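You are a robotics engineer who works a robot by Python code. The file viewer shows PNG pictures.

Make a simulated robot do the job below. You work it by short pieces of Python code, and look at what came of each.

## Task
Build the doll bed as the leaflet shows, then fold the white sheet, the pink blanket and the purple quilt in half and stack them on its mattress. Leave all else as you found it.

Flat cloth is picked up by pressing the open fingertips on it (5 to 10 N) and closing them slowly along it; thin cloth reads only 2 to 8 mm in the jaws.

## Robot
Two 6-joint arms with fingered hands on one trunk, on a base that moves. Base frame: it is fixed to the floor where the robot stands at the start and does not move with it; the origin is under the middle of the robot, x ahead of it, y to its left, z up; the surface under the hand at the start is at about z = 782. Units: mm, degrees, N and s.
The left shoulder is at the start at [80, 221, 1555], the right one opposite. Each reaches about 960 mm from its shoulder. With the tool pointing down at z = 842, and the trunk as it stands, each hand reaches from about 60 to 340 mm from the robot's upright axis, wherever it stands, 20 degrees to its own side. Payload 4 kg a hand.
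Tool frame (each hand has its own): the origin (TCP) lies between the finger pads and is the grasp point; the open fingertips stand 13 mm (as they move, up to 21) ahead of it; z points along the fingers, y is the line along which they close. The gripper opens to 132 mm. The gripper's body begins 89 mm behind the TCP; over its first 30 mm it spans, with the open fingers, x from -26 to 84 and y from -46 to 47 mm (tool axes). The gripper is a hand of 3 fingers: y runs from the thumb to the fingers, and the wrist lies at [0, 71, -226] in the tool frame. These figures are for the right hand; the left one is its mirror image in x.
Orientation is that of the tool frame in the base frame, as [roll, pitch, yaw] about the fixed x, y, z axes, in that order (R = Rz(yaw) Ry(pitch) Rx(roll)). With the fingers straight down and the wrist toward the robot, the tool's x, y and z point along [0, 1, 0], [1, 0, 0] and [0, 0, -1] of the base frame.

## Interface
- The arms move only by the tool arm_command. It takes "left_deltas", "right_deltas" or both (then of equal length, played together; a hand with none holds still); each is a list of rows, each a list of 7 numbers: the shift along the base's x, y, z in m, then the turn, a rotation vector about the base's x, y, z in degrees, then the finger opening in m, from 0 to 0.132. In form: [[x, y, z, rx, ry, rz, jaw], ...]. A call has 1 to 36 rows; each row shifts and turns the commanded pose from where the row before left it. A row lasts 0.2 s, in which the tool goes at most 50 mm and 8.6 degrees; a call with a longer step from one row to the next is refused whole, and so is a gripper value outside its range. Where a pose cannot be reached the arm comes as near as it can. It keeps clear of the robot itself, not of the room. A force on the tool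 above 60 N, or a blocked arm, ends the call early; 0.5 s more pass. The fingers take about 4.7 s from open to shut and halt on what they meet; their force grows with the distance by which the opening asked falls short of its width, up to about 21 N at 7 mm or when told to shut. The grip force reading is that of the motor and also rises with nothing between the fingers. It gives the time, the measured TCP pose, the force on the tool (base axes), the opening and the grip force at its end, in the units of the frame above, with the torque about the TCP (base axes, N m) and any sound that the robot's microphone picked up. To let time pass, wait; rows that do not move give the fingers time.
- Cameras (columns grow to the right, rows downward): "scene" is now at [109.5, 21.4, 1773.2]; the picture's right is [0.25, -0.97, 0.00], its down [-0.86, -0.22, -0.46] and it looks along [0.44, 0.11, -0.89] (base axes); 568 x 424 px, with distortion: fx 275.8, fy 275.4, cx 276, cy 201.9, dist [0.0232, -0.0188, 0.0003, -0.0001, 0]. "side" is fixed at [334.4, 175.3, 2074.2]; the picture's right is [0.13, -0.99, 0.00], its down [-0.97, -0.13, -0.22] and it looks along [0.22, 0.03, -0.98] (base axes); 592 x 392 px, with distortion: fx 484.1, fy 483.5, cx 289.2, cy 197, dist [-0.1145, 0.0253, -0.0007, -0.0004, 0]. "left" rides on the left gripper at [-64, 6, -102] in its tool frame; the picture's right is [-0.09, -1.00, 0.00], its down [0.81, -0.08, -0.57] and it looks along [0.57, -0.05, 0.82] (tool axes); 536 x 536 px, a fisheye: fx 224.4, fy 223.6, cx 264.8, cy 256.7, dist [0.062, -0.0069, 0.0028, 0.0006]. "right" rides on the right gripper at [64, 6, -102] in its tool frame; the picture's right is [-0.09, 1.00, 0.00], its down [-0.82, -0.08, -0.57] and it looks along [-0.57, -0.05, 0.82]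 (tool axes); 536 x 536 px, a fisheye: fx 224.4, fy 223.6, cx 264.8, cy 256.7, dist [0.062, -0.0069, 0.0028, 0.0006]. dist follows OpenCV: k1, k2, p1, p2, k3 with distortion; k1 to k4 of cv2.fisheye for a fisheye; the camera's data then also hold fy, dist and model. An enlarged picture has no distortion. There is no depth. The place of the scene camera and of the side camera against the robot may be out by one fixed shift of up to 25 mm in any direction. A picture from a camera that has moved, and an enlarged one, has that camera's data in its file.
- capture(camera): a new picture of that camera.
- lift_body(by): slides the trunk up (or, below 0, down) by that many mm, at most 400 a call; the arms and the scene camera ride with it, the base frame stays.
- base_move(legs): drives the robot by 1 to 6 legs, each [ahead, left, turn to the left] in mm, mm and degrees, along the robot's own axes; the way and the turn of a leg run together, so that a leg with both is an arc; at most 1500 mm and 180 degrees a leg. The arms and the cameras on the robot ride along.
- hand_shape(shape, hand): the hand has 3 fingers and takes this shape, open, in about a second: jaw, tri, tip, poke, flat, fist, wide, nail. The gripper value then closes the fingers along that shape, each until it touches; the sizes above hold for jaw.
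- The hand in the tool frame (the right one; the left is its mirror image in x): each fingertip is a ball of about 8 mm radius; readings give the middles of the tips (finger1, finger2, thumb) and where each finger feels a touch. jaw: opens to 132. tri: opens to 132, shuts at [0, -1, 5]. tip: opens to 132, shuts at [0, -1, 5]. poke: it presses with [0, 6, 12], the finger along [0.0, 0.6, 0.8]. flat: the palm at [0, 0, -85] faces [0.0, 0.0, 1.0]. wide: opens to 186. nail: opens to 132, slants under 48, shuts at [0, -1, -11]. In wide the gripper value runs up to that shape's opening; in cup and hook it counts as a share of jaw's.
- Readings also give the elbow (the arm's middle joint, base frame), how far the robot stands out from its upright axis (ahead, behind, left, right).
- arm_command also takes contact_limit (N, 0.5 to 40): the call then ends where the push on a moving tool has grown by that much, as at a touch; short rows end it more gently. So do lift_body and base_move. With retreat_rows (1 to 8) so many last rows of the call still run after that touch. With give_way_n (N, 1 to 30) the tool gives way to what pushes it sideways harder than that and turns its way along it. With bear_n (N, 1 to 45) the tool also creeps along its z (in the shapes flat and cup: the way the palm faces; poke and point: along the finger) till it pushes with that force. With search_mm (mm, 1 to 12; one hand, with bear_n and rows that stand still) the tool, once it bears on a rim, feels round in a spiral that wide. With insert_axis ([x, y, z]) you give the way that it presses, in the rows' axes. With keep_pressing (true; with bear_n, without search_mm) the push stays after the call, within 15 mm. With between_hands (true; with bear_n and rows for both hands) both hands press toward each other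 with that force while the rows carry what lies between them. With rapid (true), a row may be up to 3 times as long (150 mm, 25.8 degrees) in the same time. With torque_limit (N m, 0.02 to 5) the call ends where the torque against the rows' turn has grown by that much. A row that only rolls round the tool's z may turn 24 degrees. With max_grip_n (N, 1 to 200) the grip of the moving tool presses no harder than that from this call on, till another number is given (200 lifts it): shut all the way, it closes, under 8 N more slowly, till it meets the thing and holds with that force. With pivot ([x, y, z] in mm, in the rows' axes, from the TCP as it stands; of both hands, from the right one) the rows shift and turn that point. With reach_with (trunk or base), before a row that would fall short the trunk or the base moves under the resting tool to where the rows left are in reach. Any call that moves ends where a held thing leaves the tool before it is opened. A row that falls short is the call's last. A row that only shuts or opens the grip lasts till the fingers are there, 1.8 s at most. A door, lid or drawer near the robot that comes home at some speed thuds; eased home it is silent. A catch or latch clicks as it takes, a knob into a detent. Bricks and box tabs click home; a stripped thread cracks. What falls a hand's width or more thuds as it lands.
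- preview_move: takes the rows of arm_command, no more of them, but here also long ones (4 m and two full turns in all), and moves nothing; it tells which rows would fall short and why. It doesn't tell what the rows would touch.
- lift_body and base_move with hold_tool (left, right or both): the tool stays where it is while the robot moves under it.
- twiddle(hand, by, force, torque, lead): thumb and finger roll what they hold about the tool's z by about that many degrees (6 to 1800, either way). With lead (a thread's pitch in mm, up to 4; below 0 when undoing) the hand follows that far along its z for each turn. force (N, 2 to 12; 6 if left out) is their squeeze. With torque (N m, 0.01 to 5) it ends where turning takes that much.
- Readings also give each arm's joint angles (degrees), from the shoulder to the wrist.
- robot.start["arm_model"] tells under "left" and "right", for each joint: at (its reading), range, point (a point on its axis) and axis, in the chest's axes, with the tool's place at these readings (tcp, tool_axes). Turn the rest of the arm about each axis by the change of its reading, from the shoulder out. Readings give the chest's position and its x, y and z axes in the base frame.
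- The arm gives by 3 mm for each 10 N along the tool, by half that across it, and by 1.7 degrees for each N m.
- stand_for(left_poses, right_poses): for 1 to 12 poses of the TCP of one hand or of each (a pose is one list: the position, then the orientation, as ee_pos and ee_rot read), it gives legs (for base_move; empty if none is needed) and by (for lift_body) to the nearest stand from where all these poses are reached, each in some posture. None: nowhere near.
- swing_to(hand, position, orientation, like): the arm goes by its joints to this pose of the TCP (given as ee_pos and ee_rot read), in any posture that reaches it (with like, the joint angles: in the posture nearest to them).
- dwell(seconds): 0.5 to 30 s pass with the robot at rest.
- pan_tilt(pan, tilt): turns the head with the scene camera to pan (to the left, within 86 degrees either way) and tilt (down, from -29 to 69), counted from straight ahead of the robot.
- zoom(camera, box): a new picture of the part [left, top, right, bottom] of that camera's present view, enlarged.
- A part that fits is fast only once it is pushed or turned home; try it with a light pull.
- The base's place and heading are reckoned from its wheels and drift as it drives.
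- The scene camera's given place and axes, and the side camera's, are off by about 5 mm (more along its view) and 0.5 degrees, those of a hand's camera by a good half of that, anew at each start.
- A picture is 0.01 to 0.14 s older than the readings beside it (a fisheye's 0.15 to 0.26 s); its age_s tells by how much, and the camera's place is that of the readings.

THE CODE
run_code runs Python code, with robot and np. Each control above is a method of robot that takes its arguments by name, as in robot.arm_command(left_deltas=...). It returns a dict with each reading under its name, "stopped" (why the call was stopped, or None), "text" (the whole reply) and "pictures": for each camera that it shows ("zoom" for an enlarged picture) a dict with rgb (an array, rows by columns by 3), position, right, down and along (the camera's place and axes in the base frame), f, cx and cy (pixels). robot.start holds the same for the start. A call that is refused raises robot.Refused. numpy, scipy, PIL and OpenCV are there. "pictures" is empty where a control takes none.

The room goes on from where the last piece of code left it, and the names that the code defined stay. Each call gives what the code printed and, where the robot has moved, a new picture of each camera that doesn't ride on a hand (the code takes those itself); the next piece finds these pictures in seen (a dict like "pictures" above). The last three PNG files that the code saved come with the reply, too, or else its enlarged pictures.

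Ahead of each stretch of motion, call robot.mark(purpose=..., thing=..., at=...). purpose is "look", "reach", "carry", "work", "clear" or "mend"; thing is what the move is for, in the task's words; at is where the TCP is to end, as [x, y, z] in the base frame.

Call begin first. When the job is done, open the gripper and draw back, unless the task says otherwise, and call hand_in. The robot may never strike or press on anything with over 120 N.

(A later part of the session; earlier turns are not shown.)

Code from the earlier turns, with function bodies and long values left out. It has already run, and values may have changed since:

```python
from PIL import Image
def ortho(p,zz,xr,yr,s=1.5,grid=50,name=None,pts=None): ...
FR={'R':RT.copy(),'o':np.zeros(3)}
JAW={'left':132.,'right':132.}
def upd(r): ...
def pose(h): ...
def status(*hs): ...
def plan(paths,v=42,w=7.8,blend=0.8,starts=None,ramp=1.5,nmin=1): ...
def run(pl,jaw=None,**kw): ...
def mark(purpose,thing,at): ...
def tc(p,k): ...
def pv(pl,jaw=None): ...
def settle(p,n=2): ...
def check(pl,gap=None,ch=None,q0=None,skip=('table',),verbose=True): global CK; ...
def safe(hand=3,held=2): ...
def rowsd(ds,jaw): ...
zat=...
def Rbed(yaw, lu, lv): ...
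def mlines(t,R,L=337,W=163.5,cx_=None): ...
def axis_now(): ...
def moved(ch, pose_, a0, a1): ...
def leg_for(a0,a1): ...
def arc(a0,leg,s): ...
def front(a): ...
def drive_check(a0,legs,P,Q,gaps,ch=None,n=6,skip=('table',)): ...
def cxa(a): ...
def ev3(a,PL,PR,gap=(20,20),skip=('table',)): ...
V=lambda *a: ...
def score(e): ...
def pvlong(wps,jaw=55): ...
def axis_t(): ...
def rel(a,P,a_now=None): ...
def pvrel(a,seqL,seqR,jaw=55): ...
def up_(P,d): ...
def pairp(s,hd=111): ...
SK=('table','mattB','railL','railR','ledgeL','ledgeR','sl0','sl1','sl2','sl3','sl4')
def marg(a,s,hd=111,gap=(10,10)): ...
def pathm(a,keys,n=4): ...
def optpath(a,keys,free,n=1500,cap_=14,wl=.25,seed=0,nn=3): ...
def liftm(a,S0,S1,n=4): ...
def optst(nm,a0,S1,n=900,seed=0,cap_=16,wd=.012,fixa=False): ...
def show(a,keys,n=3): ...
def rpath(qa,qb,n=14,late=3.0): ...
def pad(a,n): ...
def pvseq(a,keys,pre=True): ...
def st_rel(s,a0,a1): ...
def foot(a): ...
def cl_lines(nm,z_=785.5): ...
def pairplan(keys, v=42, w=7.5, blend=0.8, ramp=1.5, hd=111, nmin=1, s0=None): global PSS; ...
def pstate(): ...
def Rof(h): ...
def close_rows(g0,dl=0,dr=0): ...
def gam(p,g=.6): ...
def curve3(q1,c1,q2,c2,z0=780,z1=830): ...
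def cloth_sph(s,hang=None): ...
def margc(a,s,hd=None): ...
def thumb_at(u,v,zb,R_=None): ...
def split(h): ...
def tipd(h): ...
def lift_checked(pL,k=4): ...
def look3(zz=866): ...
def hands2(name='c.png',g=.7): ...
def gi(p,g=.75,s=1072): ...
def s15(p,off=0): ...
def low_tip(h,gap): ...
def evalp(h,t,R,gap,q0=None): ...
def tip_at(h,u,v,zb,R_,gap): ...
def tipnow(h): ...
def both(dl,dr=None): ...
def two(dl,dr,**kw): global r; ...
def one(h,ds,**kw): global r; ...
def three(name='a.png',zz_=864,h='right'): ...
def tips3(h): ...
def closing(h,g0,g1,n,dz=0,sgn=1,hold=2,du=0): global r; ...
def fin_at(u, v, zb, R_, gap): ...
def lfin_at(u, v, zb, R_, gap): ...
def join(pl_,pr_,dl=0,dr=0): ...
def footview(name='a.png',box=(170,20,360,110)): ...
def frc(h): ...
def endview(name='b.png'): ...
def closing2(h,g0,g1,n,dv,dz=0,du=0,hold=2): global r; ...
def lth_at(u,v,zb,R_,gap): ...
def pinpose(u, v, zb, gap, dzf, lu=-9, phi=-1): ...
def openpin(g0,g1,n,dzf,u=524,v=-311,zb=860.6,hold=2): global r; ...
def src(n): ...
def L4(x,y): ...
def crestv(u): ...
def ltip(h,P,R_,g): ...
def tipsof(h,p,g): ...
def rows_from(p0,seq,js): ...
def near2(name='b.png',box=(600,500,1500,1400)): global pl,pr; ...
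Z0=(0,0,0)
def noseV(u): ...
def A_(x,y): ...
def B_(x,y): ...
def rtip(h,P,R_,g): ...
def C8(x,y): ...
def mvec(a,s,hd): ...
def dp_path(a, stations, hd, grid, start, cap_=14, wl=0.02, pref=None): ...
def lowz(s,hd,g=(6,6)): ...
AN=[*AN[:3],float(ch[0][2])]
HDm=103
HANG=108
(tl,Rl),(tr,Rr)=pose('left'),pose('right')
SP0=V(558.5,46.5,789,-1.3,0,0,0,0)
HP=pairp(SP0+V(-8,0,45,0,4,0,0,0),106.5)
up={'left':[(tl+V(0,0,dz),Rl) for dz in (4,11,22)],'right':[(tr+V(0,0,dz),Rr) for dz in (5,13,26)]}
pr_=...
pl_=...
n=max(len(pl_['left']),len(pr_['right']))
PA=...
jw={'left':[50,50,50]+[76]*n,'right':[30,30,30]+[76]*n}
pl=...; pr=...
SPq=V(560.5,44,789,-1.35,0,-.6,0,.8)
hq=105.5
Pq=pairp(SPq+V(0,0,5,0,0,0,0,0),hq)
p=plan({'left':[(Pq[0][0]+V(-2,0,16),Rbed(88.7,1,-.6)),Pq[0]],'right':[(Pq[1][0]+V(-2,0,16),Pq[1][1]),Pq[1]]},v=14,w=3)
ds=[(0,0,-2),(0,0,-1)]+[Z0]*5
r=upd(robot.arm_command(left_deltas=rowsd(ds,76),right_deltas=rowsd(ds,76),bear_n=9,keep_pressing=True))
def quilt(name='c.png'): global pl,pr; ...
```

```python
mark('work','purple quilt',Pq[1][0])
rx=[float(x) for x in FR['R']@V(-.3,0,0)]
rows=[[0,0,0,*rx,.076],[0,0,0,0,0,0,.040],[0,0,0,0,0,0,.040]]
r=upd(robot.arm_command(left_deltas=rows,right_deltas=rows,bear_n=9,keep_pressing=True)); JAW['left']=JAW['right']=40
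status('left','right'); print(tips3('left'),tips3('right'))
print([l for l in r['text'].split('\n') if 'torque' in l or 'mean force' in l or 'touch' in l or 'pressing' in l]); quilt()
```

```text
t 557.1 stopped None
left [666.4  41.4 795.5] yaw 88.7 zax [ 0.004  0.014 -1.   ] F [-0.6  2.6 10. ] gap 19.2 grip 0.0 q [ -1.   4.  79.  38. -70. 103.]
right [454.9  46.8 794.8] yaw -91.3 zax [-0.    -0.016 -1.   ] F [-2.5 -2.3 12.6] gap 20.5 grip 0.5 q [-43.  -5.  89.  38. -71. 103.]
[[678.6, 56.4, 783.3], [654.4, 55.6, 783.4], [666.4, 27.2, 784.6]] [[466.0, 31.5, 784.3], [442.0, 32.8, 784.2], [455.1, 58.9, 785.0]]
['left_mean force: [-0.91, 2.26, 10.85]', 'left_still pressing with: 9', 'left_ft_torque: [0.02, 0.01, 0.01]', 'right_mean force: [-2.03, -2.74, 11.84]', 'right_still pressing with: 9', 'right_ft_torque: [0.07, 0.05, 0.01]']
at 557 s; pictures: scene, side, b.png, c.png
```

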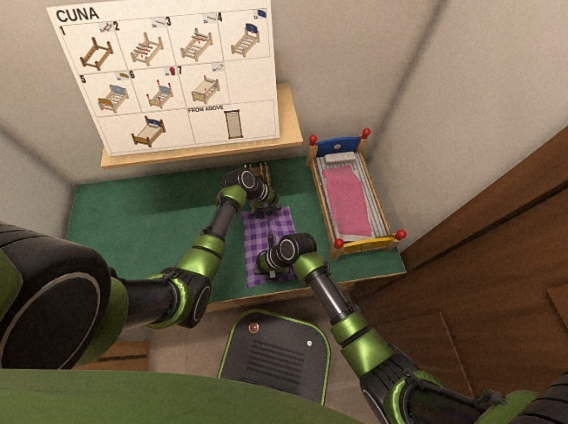

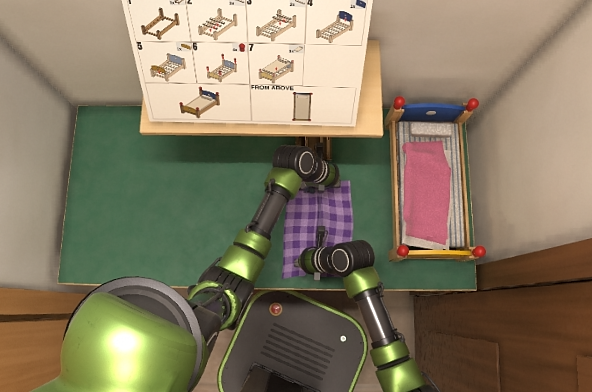

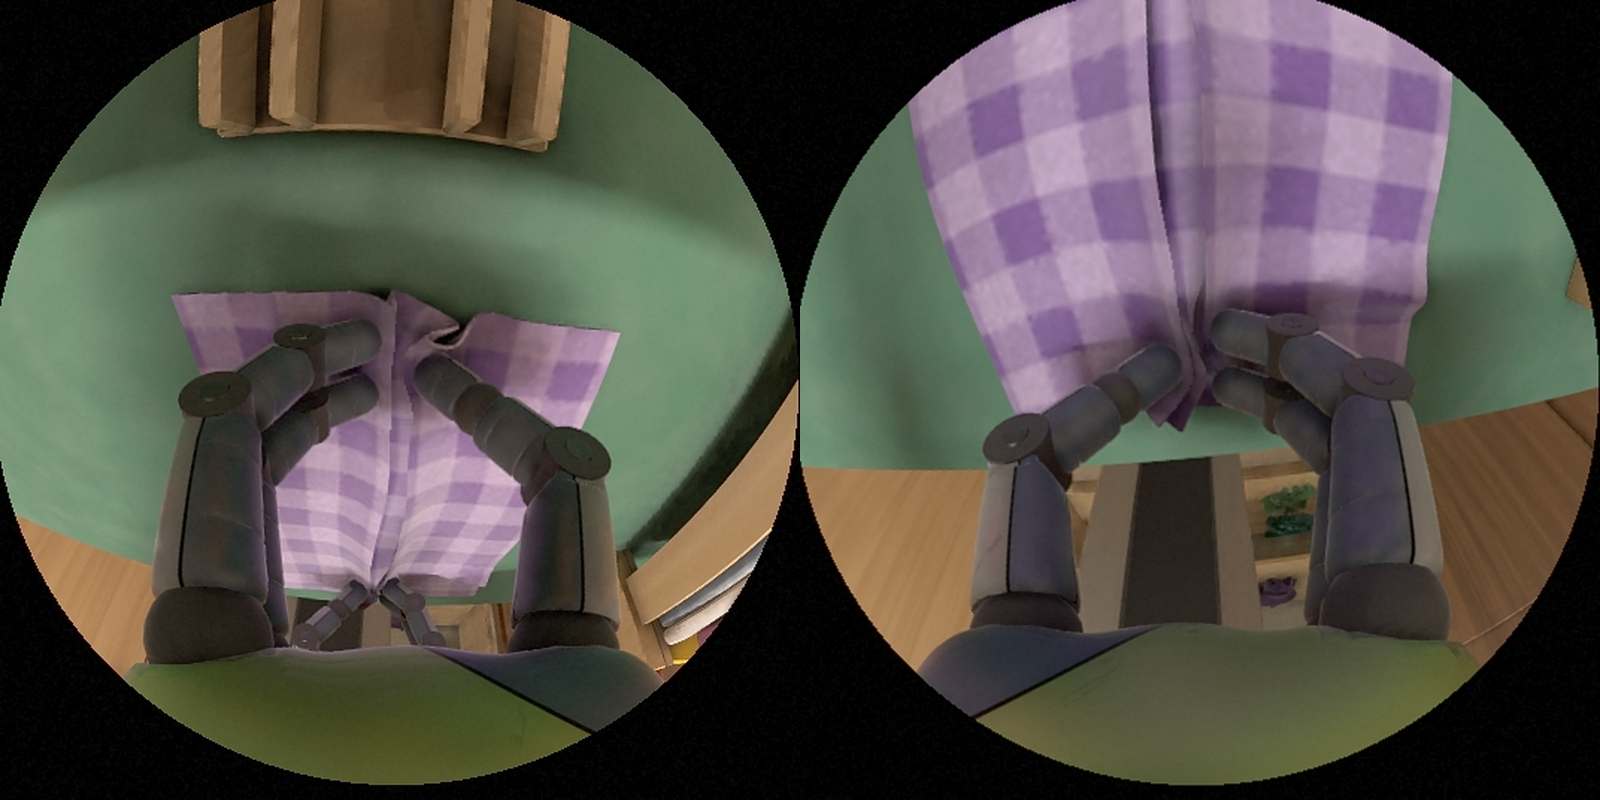

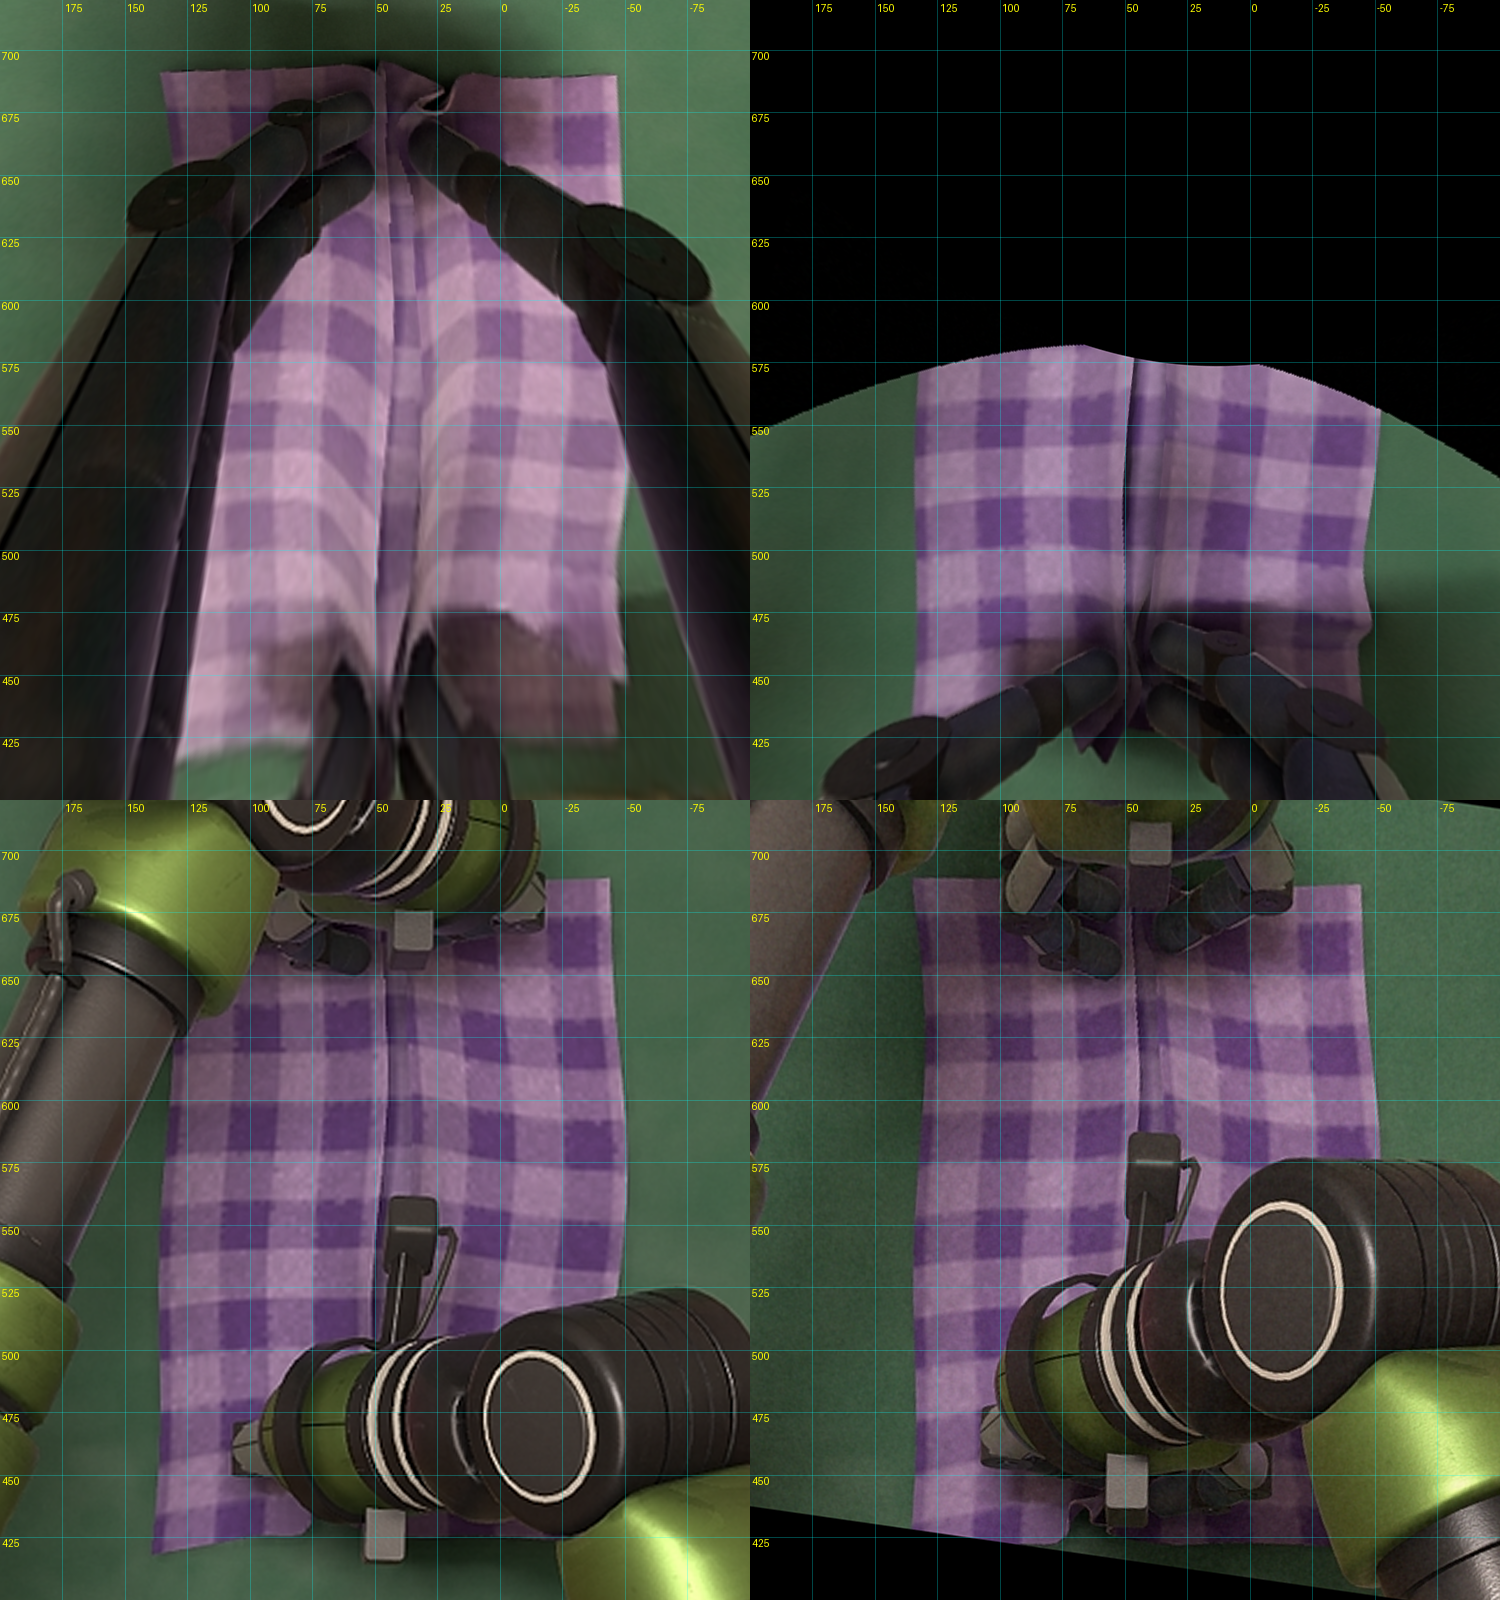

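```python
import inspect
print(JAW, HDm, HANG if 'HANG' in globals() else None)
status()
```

```text
{'left': 40, 'right': 40} 103 108
t 557.1 stopped None
at 557 s; pictures: none, as the robot has not moved
```

```python
print(r['text'][:3000])
quilt('c.png')
```

```text
t: 557.1
left_ee_pos: [662.2, 122.4, 795.5]
left_ee_rot: [179.2, 0.2, -174.5]
left_force: [-0.9, 2.5, 10.0]
left_mean force: [-0.91, 2.26, 10.85]
left_still pressing with: 9
left_ft_torque: [0.02, 0.01, 0.01]
left_finger_gap: 19.2
left_grasp_force: 0.0
left_shape: jaw
left_fingertips: [[-11.8, 15.2, 4.5], [12.4, 13.9, 4.3], [-0.3, -14.2, 2.7]]
left_joint angles: [-1.4, 3.9, 0.0, 78.7, 38.4, -70.1, 102.9]
left_elbow: [335.0, 287.0, 1103.0]
right_ee_pos: [451.5, 102.5, 794.8]
right_ee_rot: [179.1, 0.0, 5.5]
right_force: [-2.2, -2.6, 12.6]
right_mean force: [-2.03, -2.74, 11.84]
right_still pressing with: 9
right_ft_torque: [0.07, 0.05, 0.01]
right_finger_gap: 20.5
right_grasp_force: 0.5
right_shape: jaw
right_fingertips: [[11.5, 14.9, 2.7], [-12.5, 14.2, 2.8], [0.0, -12.2, 1.6]]
right_joint angles: [-42.8, -5.1, 0.0, 88.6, 38.2, -71.3, 103.2]
right_elbow: [160.0, -118.0, 1098.0]
left joints allow a turn about the tool's z of: [290.0, -50.0]
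right joints allow a turn about the tool's z of: [50.0, -80.0]
trunk travel left (down, up): [-727.0, 113.0]
robot x, y, heading: [136.5, 113.2, -15.4]
stands out: [590.0, 290.0, 290.0, 320.0]
chest position: [137.8, 113.6, 1474.8]
chest axes: [[0.9638, -0.2667, 0.0002], [0.2667, 0.9638, 0.0002], [-0.0003, -0.0001, 1.0]]
head pan, tilt: [14.2, 62.7]
stops so far: 1
at 557 s; pictures: b.png, c.png
```

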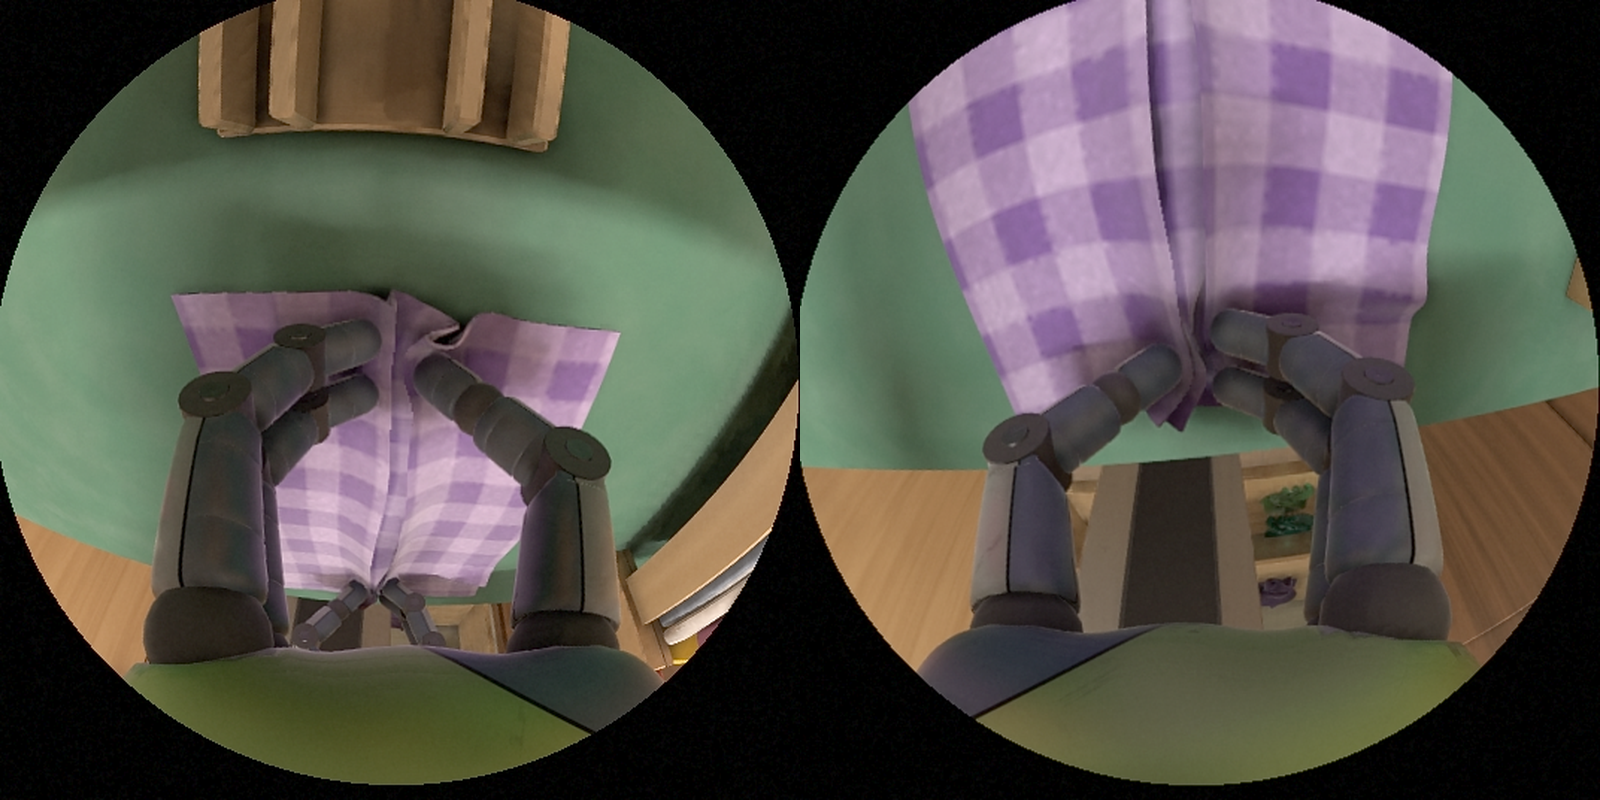

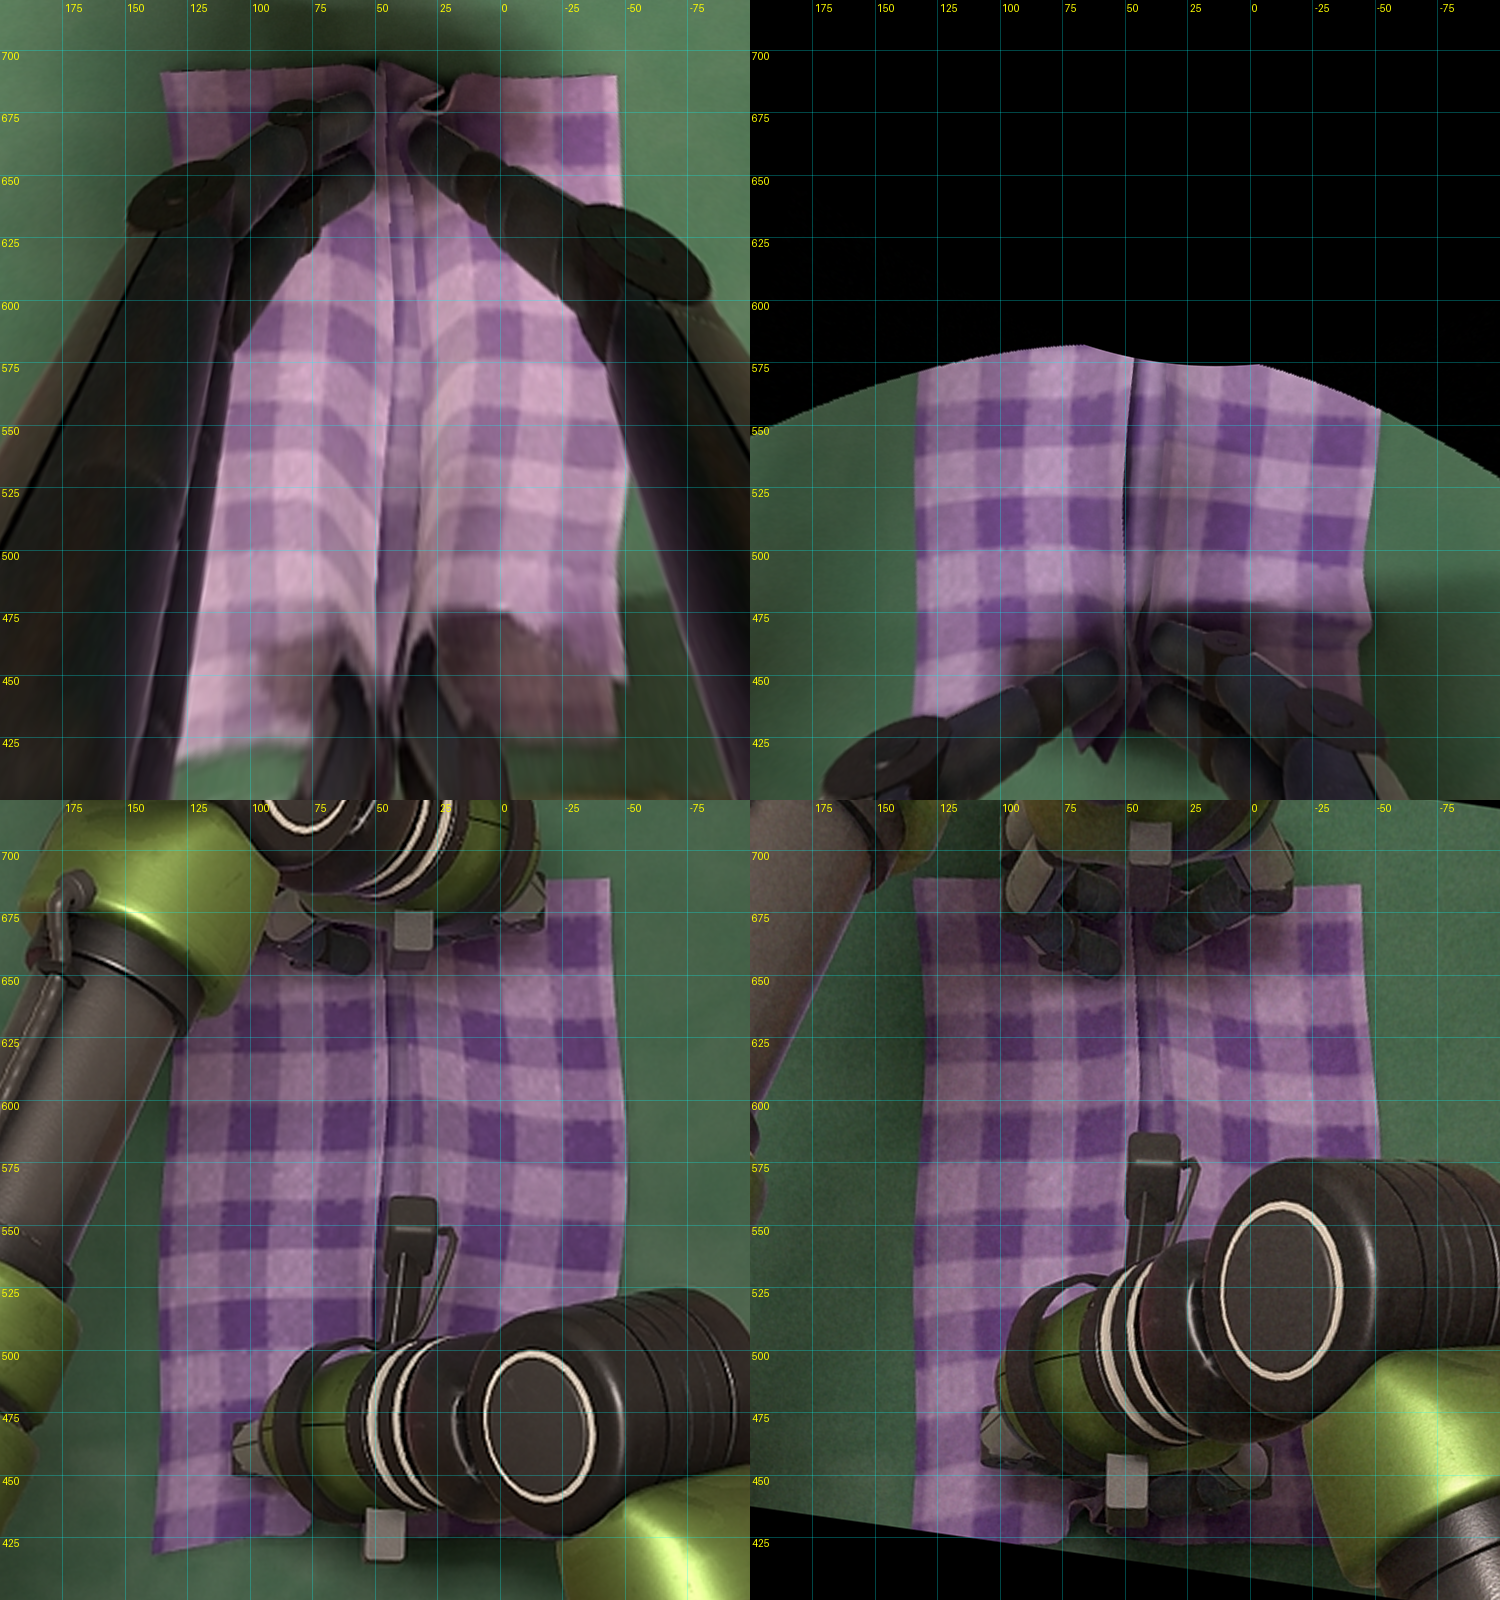

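```python
mark('reach','purple quilt',V(560,44,795))
JAW['left']=0; JAW['right']=0
r=two([Z0]*3,[Z0]*3,bear_n=8)
print(r['stopped']); print(tipd('left'),tipd('right')); status('left','right')
quilt('c.png')
```

```text
None [[678.6, 51.1, 785.0], [654.3, 50.2, 784.3]] [[456.1, 51.1, 787.2]]
['left_mean force: [-0.64, 3.31, 6.86]', 'right_mean force: [-0.62, -4.15, 7.85]']
None
([[-11.7, 9.5, 1.3], [12.6, 8.0, 1.9], [-0.4, -6.5, -1.7]], array([19.8, 19.8])) ([[12.2, 10.7, 2.6], [-12.5, 12.2, 2.9], [0.4, -5.7, -0.7]], array([20.5, 22.4]))
t 558.6 stopped None
left [666.7  41.9 794.2] yaw 88.7 zax [ 0.002  0.009 -1.   ] F [-0.3  3.6  7.5] gap 14.3 grip 21.6 q [ -1.   4.  79.  39. -70. 102.]
right [455.6  45.4 794.6] yaw -91.3 zax [-0.    -0.019 -1.   ] F [-0.6 -4.4  8.5] gap 13.6 grip 20.4 q [-43.  -5.  89.  38. -71. 103.]
at 559 s; pictures: scene, side, b.png, c.png
```

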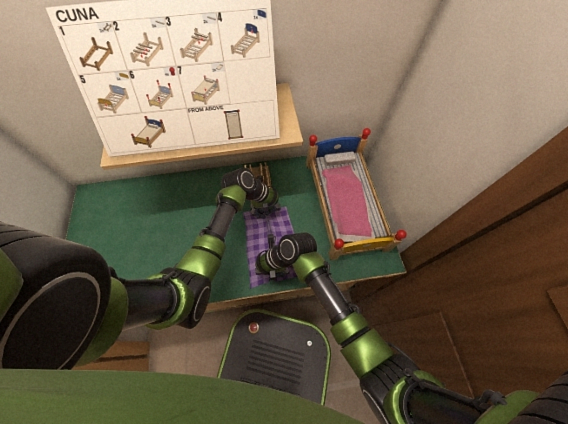

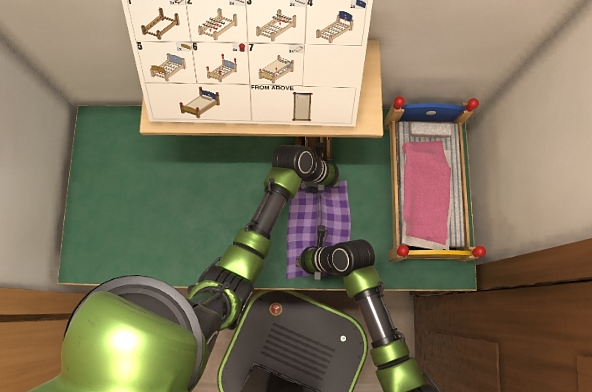

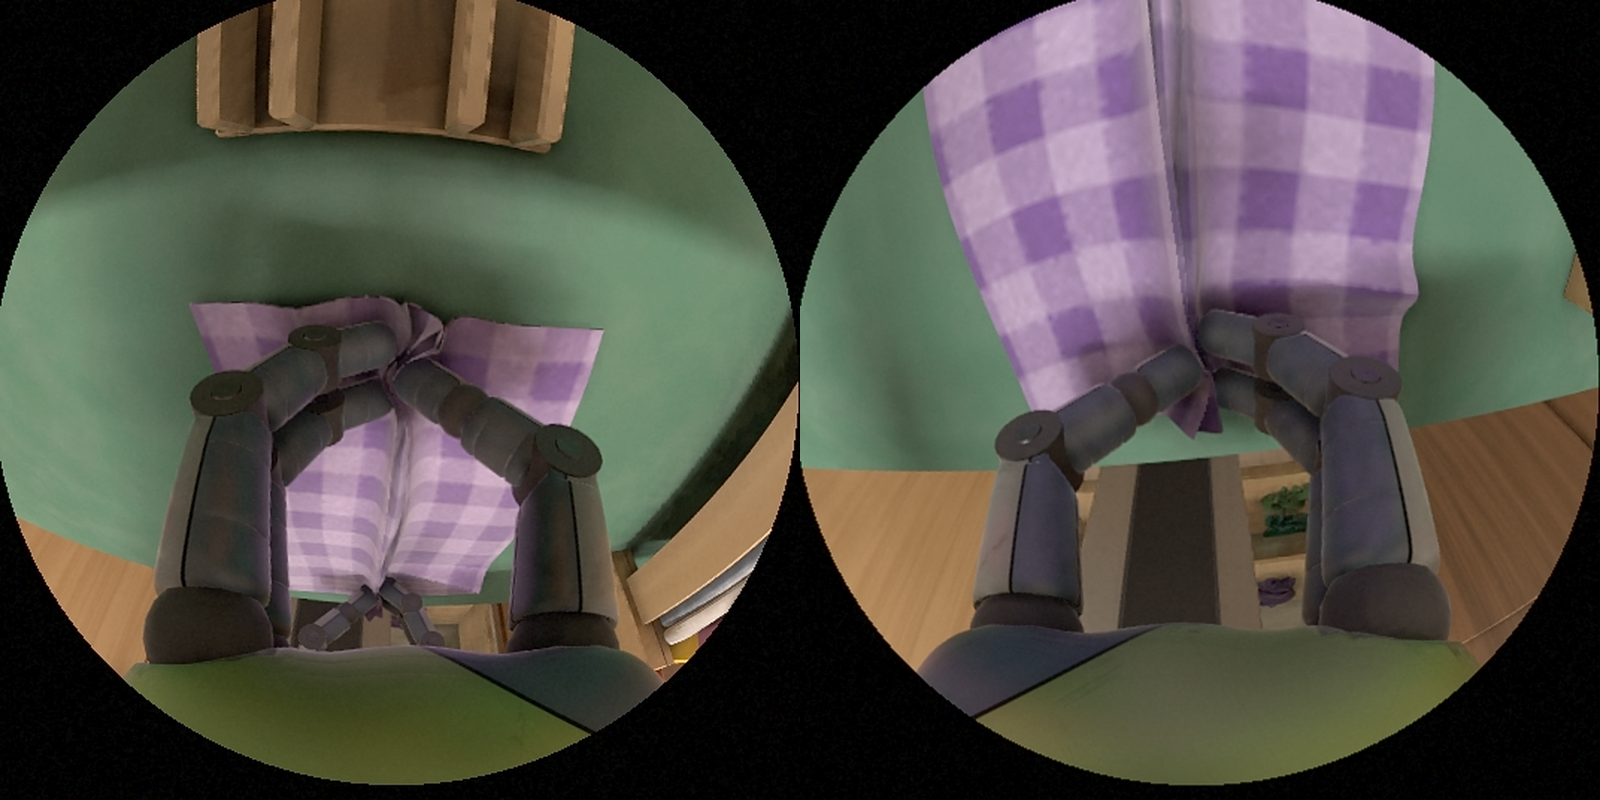

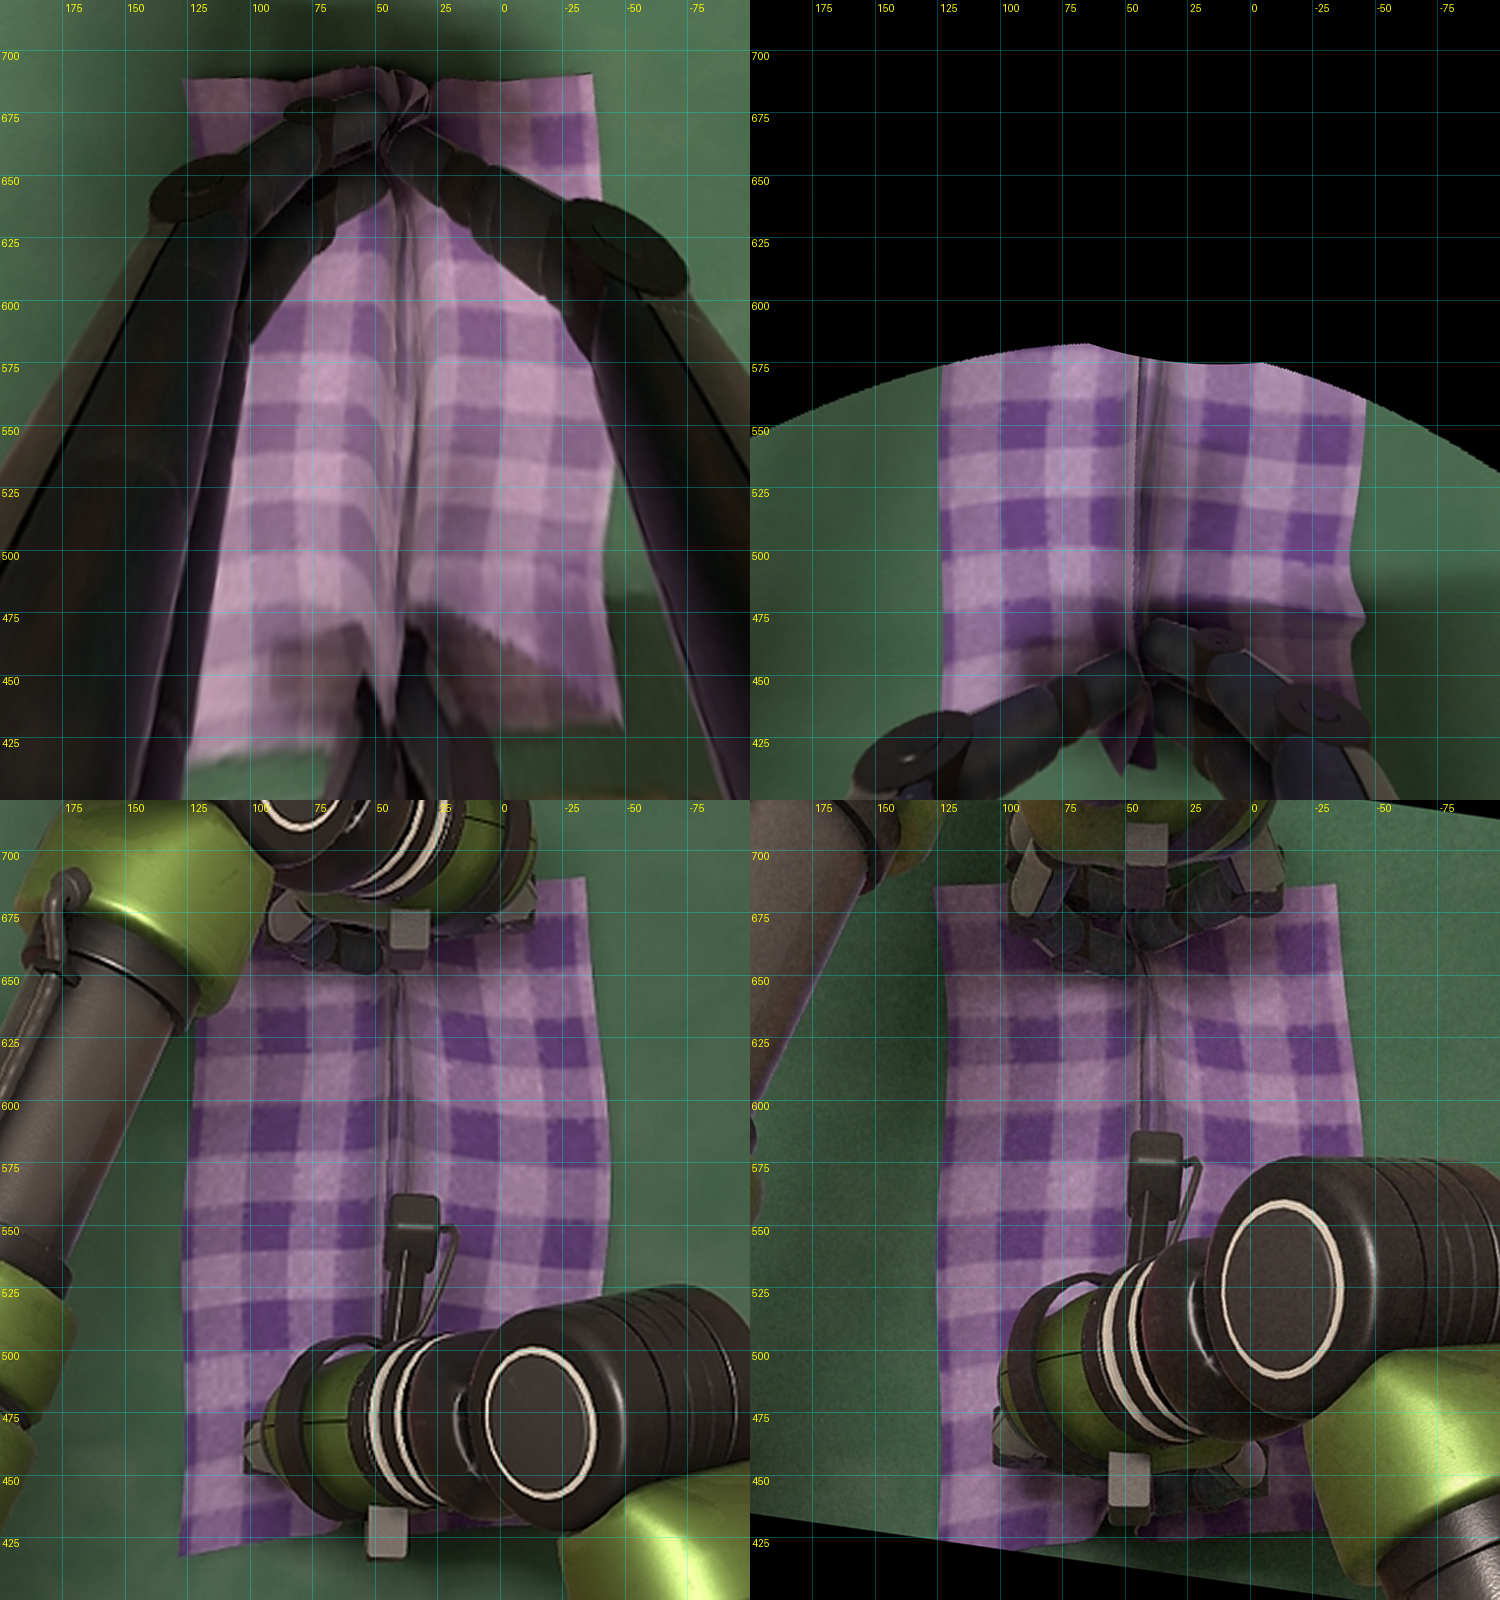

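```python
PS,h0=pstate(); print(PS.round(1),h0); HDm=h0-3; HANG=92
KL=[PS+V(-2,0,12,0,0,2,0,1),PS+V(-8,0,45,1,1,20,1,9),PS+V(-12,0,95,2,2,41,3,21),(545,48,928,1,2,52,5,30)]
KC=[(655,-118,993,6,1,68,15,56),(647,-235,996,3,2,70,6,67),(643,-285,990,0,5,66,4,68)]
show(AN,[PS]+KL+KC,3)
pL=pairplan(KL,v=26,w=7.5,hd=[h0,h0-.5,h0-1.5,h0-3,h0-3]); check(pL,14,skip=SK); print(safe(),pv(pL),len(pL['left']))
print(np.array(PSS).round(0))
```

```text
[561.1  43.6 786.4  -0.9   0.1  -0.5  -0.    1.1] 105.56710433601768
[560.  44. 790.  -1.   0.   0.  -0.   1.] 22 L 29 1 52 shelf13 59 rackB20 R 22 1 96 kNL13 120 kNL8 aa 70 cl 99 
[560.  44. 794.  -1.   0.   1.  -0.   2.] 21 L 29 1 49 shelf13 60 rackB20 R 21 1 100 kNL13 122 kNL8 aa 70 cl 99 
[559.  44. 798.  -1.   0.   2.  -0.   2.] 21 L 29 1 46 shelf13 62 rackB20 R 21 1 104 kNL13 126 kNL8 aa 70 cl 99 
[557.  44. 809.  -1.   0.   8.   0.   5.] 20 L 27 1 45 shelf13 65 rackB19 R 21 1 121 kNL13 134 kNL15 aa 70 cl 99 
[555.  44. 820.  -0.   1.  14.   1.   7.] 21 L 25 1 46 shelf13 69 rackB19 R 21 1 138 kNL13 136 kNL15 aa 71 cl 99 
[553.  44. 831.   0.   1.  20.   1.  10.] 21 L 24 1 49 shelf13 74 rackB18 R 21 1 155 kNL13 138 kNL15 aa 72 cl 99 
[552.  44. 848.   0.   1.  27.   2.  14.] 22 L 23 1 52 shelf13 79 rackB17 R 22 1 177 kNL11 142 kNL15 aa 74 cl 99 
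[550.  44. 865.   1.   2.  34.   2.  18.] 22 L 22 1 57 shelf13 84 shelf8 R 22 1 188 rdoor5 146 kNL15 aa 77 cl 99 
[549.  44. 881.   1.   2.  41.   3.  22.] 21 L 21 1 65 shelf13 88 shelf8 R 23 1 192 rdoor5 152 kNL15 aa 80 cl 65.4 rackY30
[548.  45. 897.   1.   2.  44.   4.  25.] 21 L 21 1 64 shelf13 85 shelf8 R 23 4 196 rdoor0 157 kNL14 aa 75 cl 67.0 rackY30
[546.  47. 912.   1.   2.  48.   4.  27.] 20 L 21 1 64 shelf13 83 shelf8 R 20 4 196 rdoor0 163 kNL14 aa 69 cl 70.7 rackY30
[545.  48. 928.   1.   2.  52.   5.  30.] 17 L 20 1 64 shelf13 78 shelf10 R 17 4 196 rdoor0 169 kNL13 aa 64 cl 77.0 rackY30
[582.  -7. 950.   3.   2.  57.   8.  39.] 13 L 25 1 51 shelf13 58 shelf10 R 13 4 196 rdoor0 114 kNL17 aa 88 cl 61.0 rackY30
[618. -63. 971.   4.   1.  63.  12.  47.] 11 L 31 1 49 shelf13 44 shelf1 R 11 4 188 shelf13 71 kNL17 aa 95 cl 54.1 kNL0
[ 655. -118.  993.    6.    1.   68.   15.   56.] 13 L 39 1 50 shelf11 33 shelf1 R 13 4 174 shelf13 71 kNL23 aa 101 cl 24.8 kNL0
[ 652. -157.  994.    5.    1.   69.   12.   60.] 12 L 41 1 50 shelf11 33 shelf1 R 12 4 163 shelf13 58 kNL26 aa 92 cl 20.8 kNL0
[ 650. -196.  995.    4.    2.   69.    9.   63.] 12 L 45 1 50 shelf11 34 shelf1 R 12 4 152 shelf13 50 kNL27 aa 84 cl 30.3 foot0
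[ 647. -235.  996.    3.    2.   70.    6.   67.] 12 L 42 3 50 shelf11 41 shelf10 R 12 4 140 shelf13 48 kNL27 aa 76 cl 28.2 foot0
[ 646. -252.  994.    2.    3.   69.    5.   67.] 12 L 42 3 46 shelf11 45 shelf10 R 12 4 137 shelf13 50 kNL27 aa 72 cl 26.0 foot0
[ 644. -268.  992.    1.    4.   67.    5.   68.] 13 L 42 3 42 shelf11 49 shelf9 R 13 4 132 shelf12 54 kNL27 aa 68 cl 23.9 foot0
[ 643. -285.  990.    0.    5.   66.    4.   68.] 13 L 39 2 38 shelf11 54 shelf9 R 13 4 127 shelf12 62 kNL27 aa 65 cl 21.9 foot0
left 9 rows; joint margin (20, 6, 1) arm (43.9, 'shelf13', 1) hand (58.0, 'rackB20', 0) held (999,) dq 8 q end [ 24.  -6.  88.  92. -89.  81.]
right 9 rows; joint margin (17, 8, 4) arm (100.1, 'kNL13', 0) hand (123.0, 'kNL8', 0) held (999,) dq 5 q end [-62.   0. 107.   6. -98. 127.]
  arm to arm (64, 8, 7, 15)
True True 9
[[560.  44. 794.  -1.   0.   1.   0.   2. 105.]
 [557.  44. 809.  -1.   0.   7.   0.   5. 105.]
 [555.  44. 823.  -0.   1.  15.   1.   8. 104.]
 [553.  44. 838.   0.   1.  22.   1.  12. 104.]
 [551.  44. 856.   1.   2.  30.   2.  16. 103.]
 [550.  44. 874.   1.   2.  37.   3.  20. 103.]
 [548.  45. 896.   1.   2.  44.   4.  25. 103.]
 [546.  47. 919.   1.   2.  50.   5.  29. 103.]
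 [545.  48. 928.   1.   2.  52.   5.  30. 103.]]
at 559 s; pictures: scene, side
```

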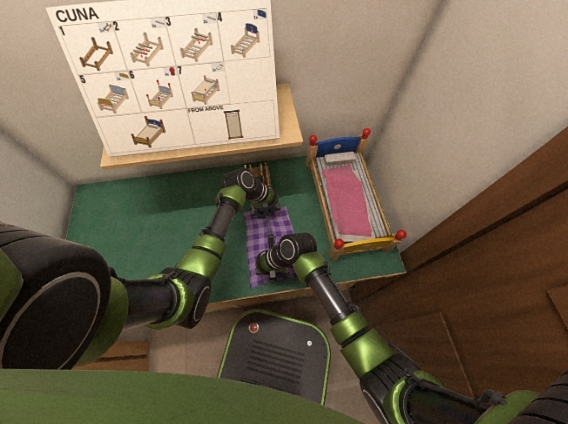

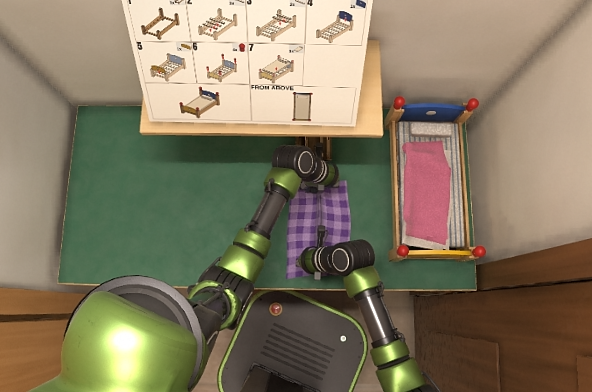

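```python
mark('work','purple quilt',V(545,48,928))
ok=lift_checked(pL,4); print(ok)
pl,pr=hands2('b.png')
a=zat('side',V(545,48,880),110); b=zat('scene',V(545,48,880),70)
W=Image.new('RGB',(1600,800)); 
for i,q in enumerate((a,b)): W.paste(Image.fromarray(q['rgb']).resize((800,800)),(i*800,0))
W.save('c.png')
```

```text
["left joints allow a turn about the tool's z of: [80.0, -60.0]", "right joints allow a turn about the tool's z of: [40.0, -60.0]", 'stops so far: 1']
t 560.0 stopped None
left [655.8  47.  843. ] yaw 90.2 zax [ 0.02  -0.376 -0.926] F [-0.4  0.2 -0.8] gap 7.4 grip 21.5 q [ 11.  -3.  87.  63. -76.  90.]
right [448.8  45.5 843.2] yaw -89.9 zax [ 0.018 -0.203 -0.979] F [ 0.4 -0.6 -0.1] gap 10.8 grip 20.7 q [-50.  -5.  98.  25. -80. 115.]
([[-11.9, 7.6, 4.2], [11.4, 7.0, 2.8], [-0.2, -6.5, 0.3]], array([18.7, 18. ])) ([[11.1, 9.6, 2.7], [-12.6, 9.3, 2.6], [0.1, -4.6, -1.8]], array([18.5, 19.3]))
["left joints allow a turn about the tool's z of: [50.0, -80.0]", "right joints allow a turn about the tool's z of: [40.0, -30.0]", 'stops so far: 1']
t 561.6 stopped None
left [647.7  56.4 933. ] yaw 91.1 zax [ 0.047 -0.789 -0.613] F [-0.7  0.6 -2.3] gap 7.1 grip 20.9 q [ 24.  -6.  89.  92. -89.  81.]
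right [441.5  50.1 934.9] yaw -88.8 zax [ 0.099 -0.496 -0.863] F [ 1.  -0.2 -0.1] gap 7.8 grip 21.2 q [-63.  -1. 108.   5. -98. 127.]
['left_mean force: [-0.99, 0.73, -1.72]', 'right_mean force: [0.77, -0.36, -0.14]']
([[-12.0, 6.6, 4.1], [11.4, 7.0, 2.8], [0.0, -6.8, 1.1]], array([18.2, 18. ])) ([[11.8, 8.8, 4.1], [-11.7, 8.6, 4.0], [0.1, -4.3, 0.6]], array([17.9, 17.8]))
True
at 562 s; pictures: scene, side, b.png, c.png
```

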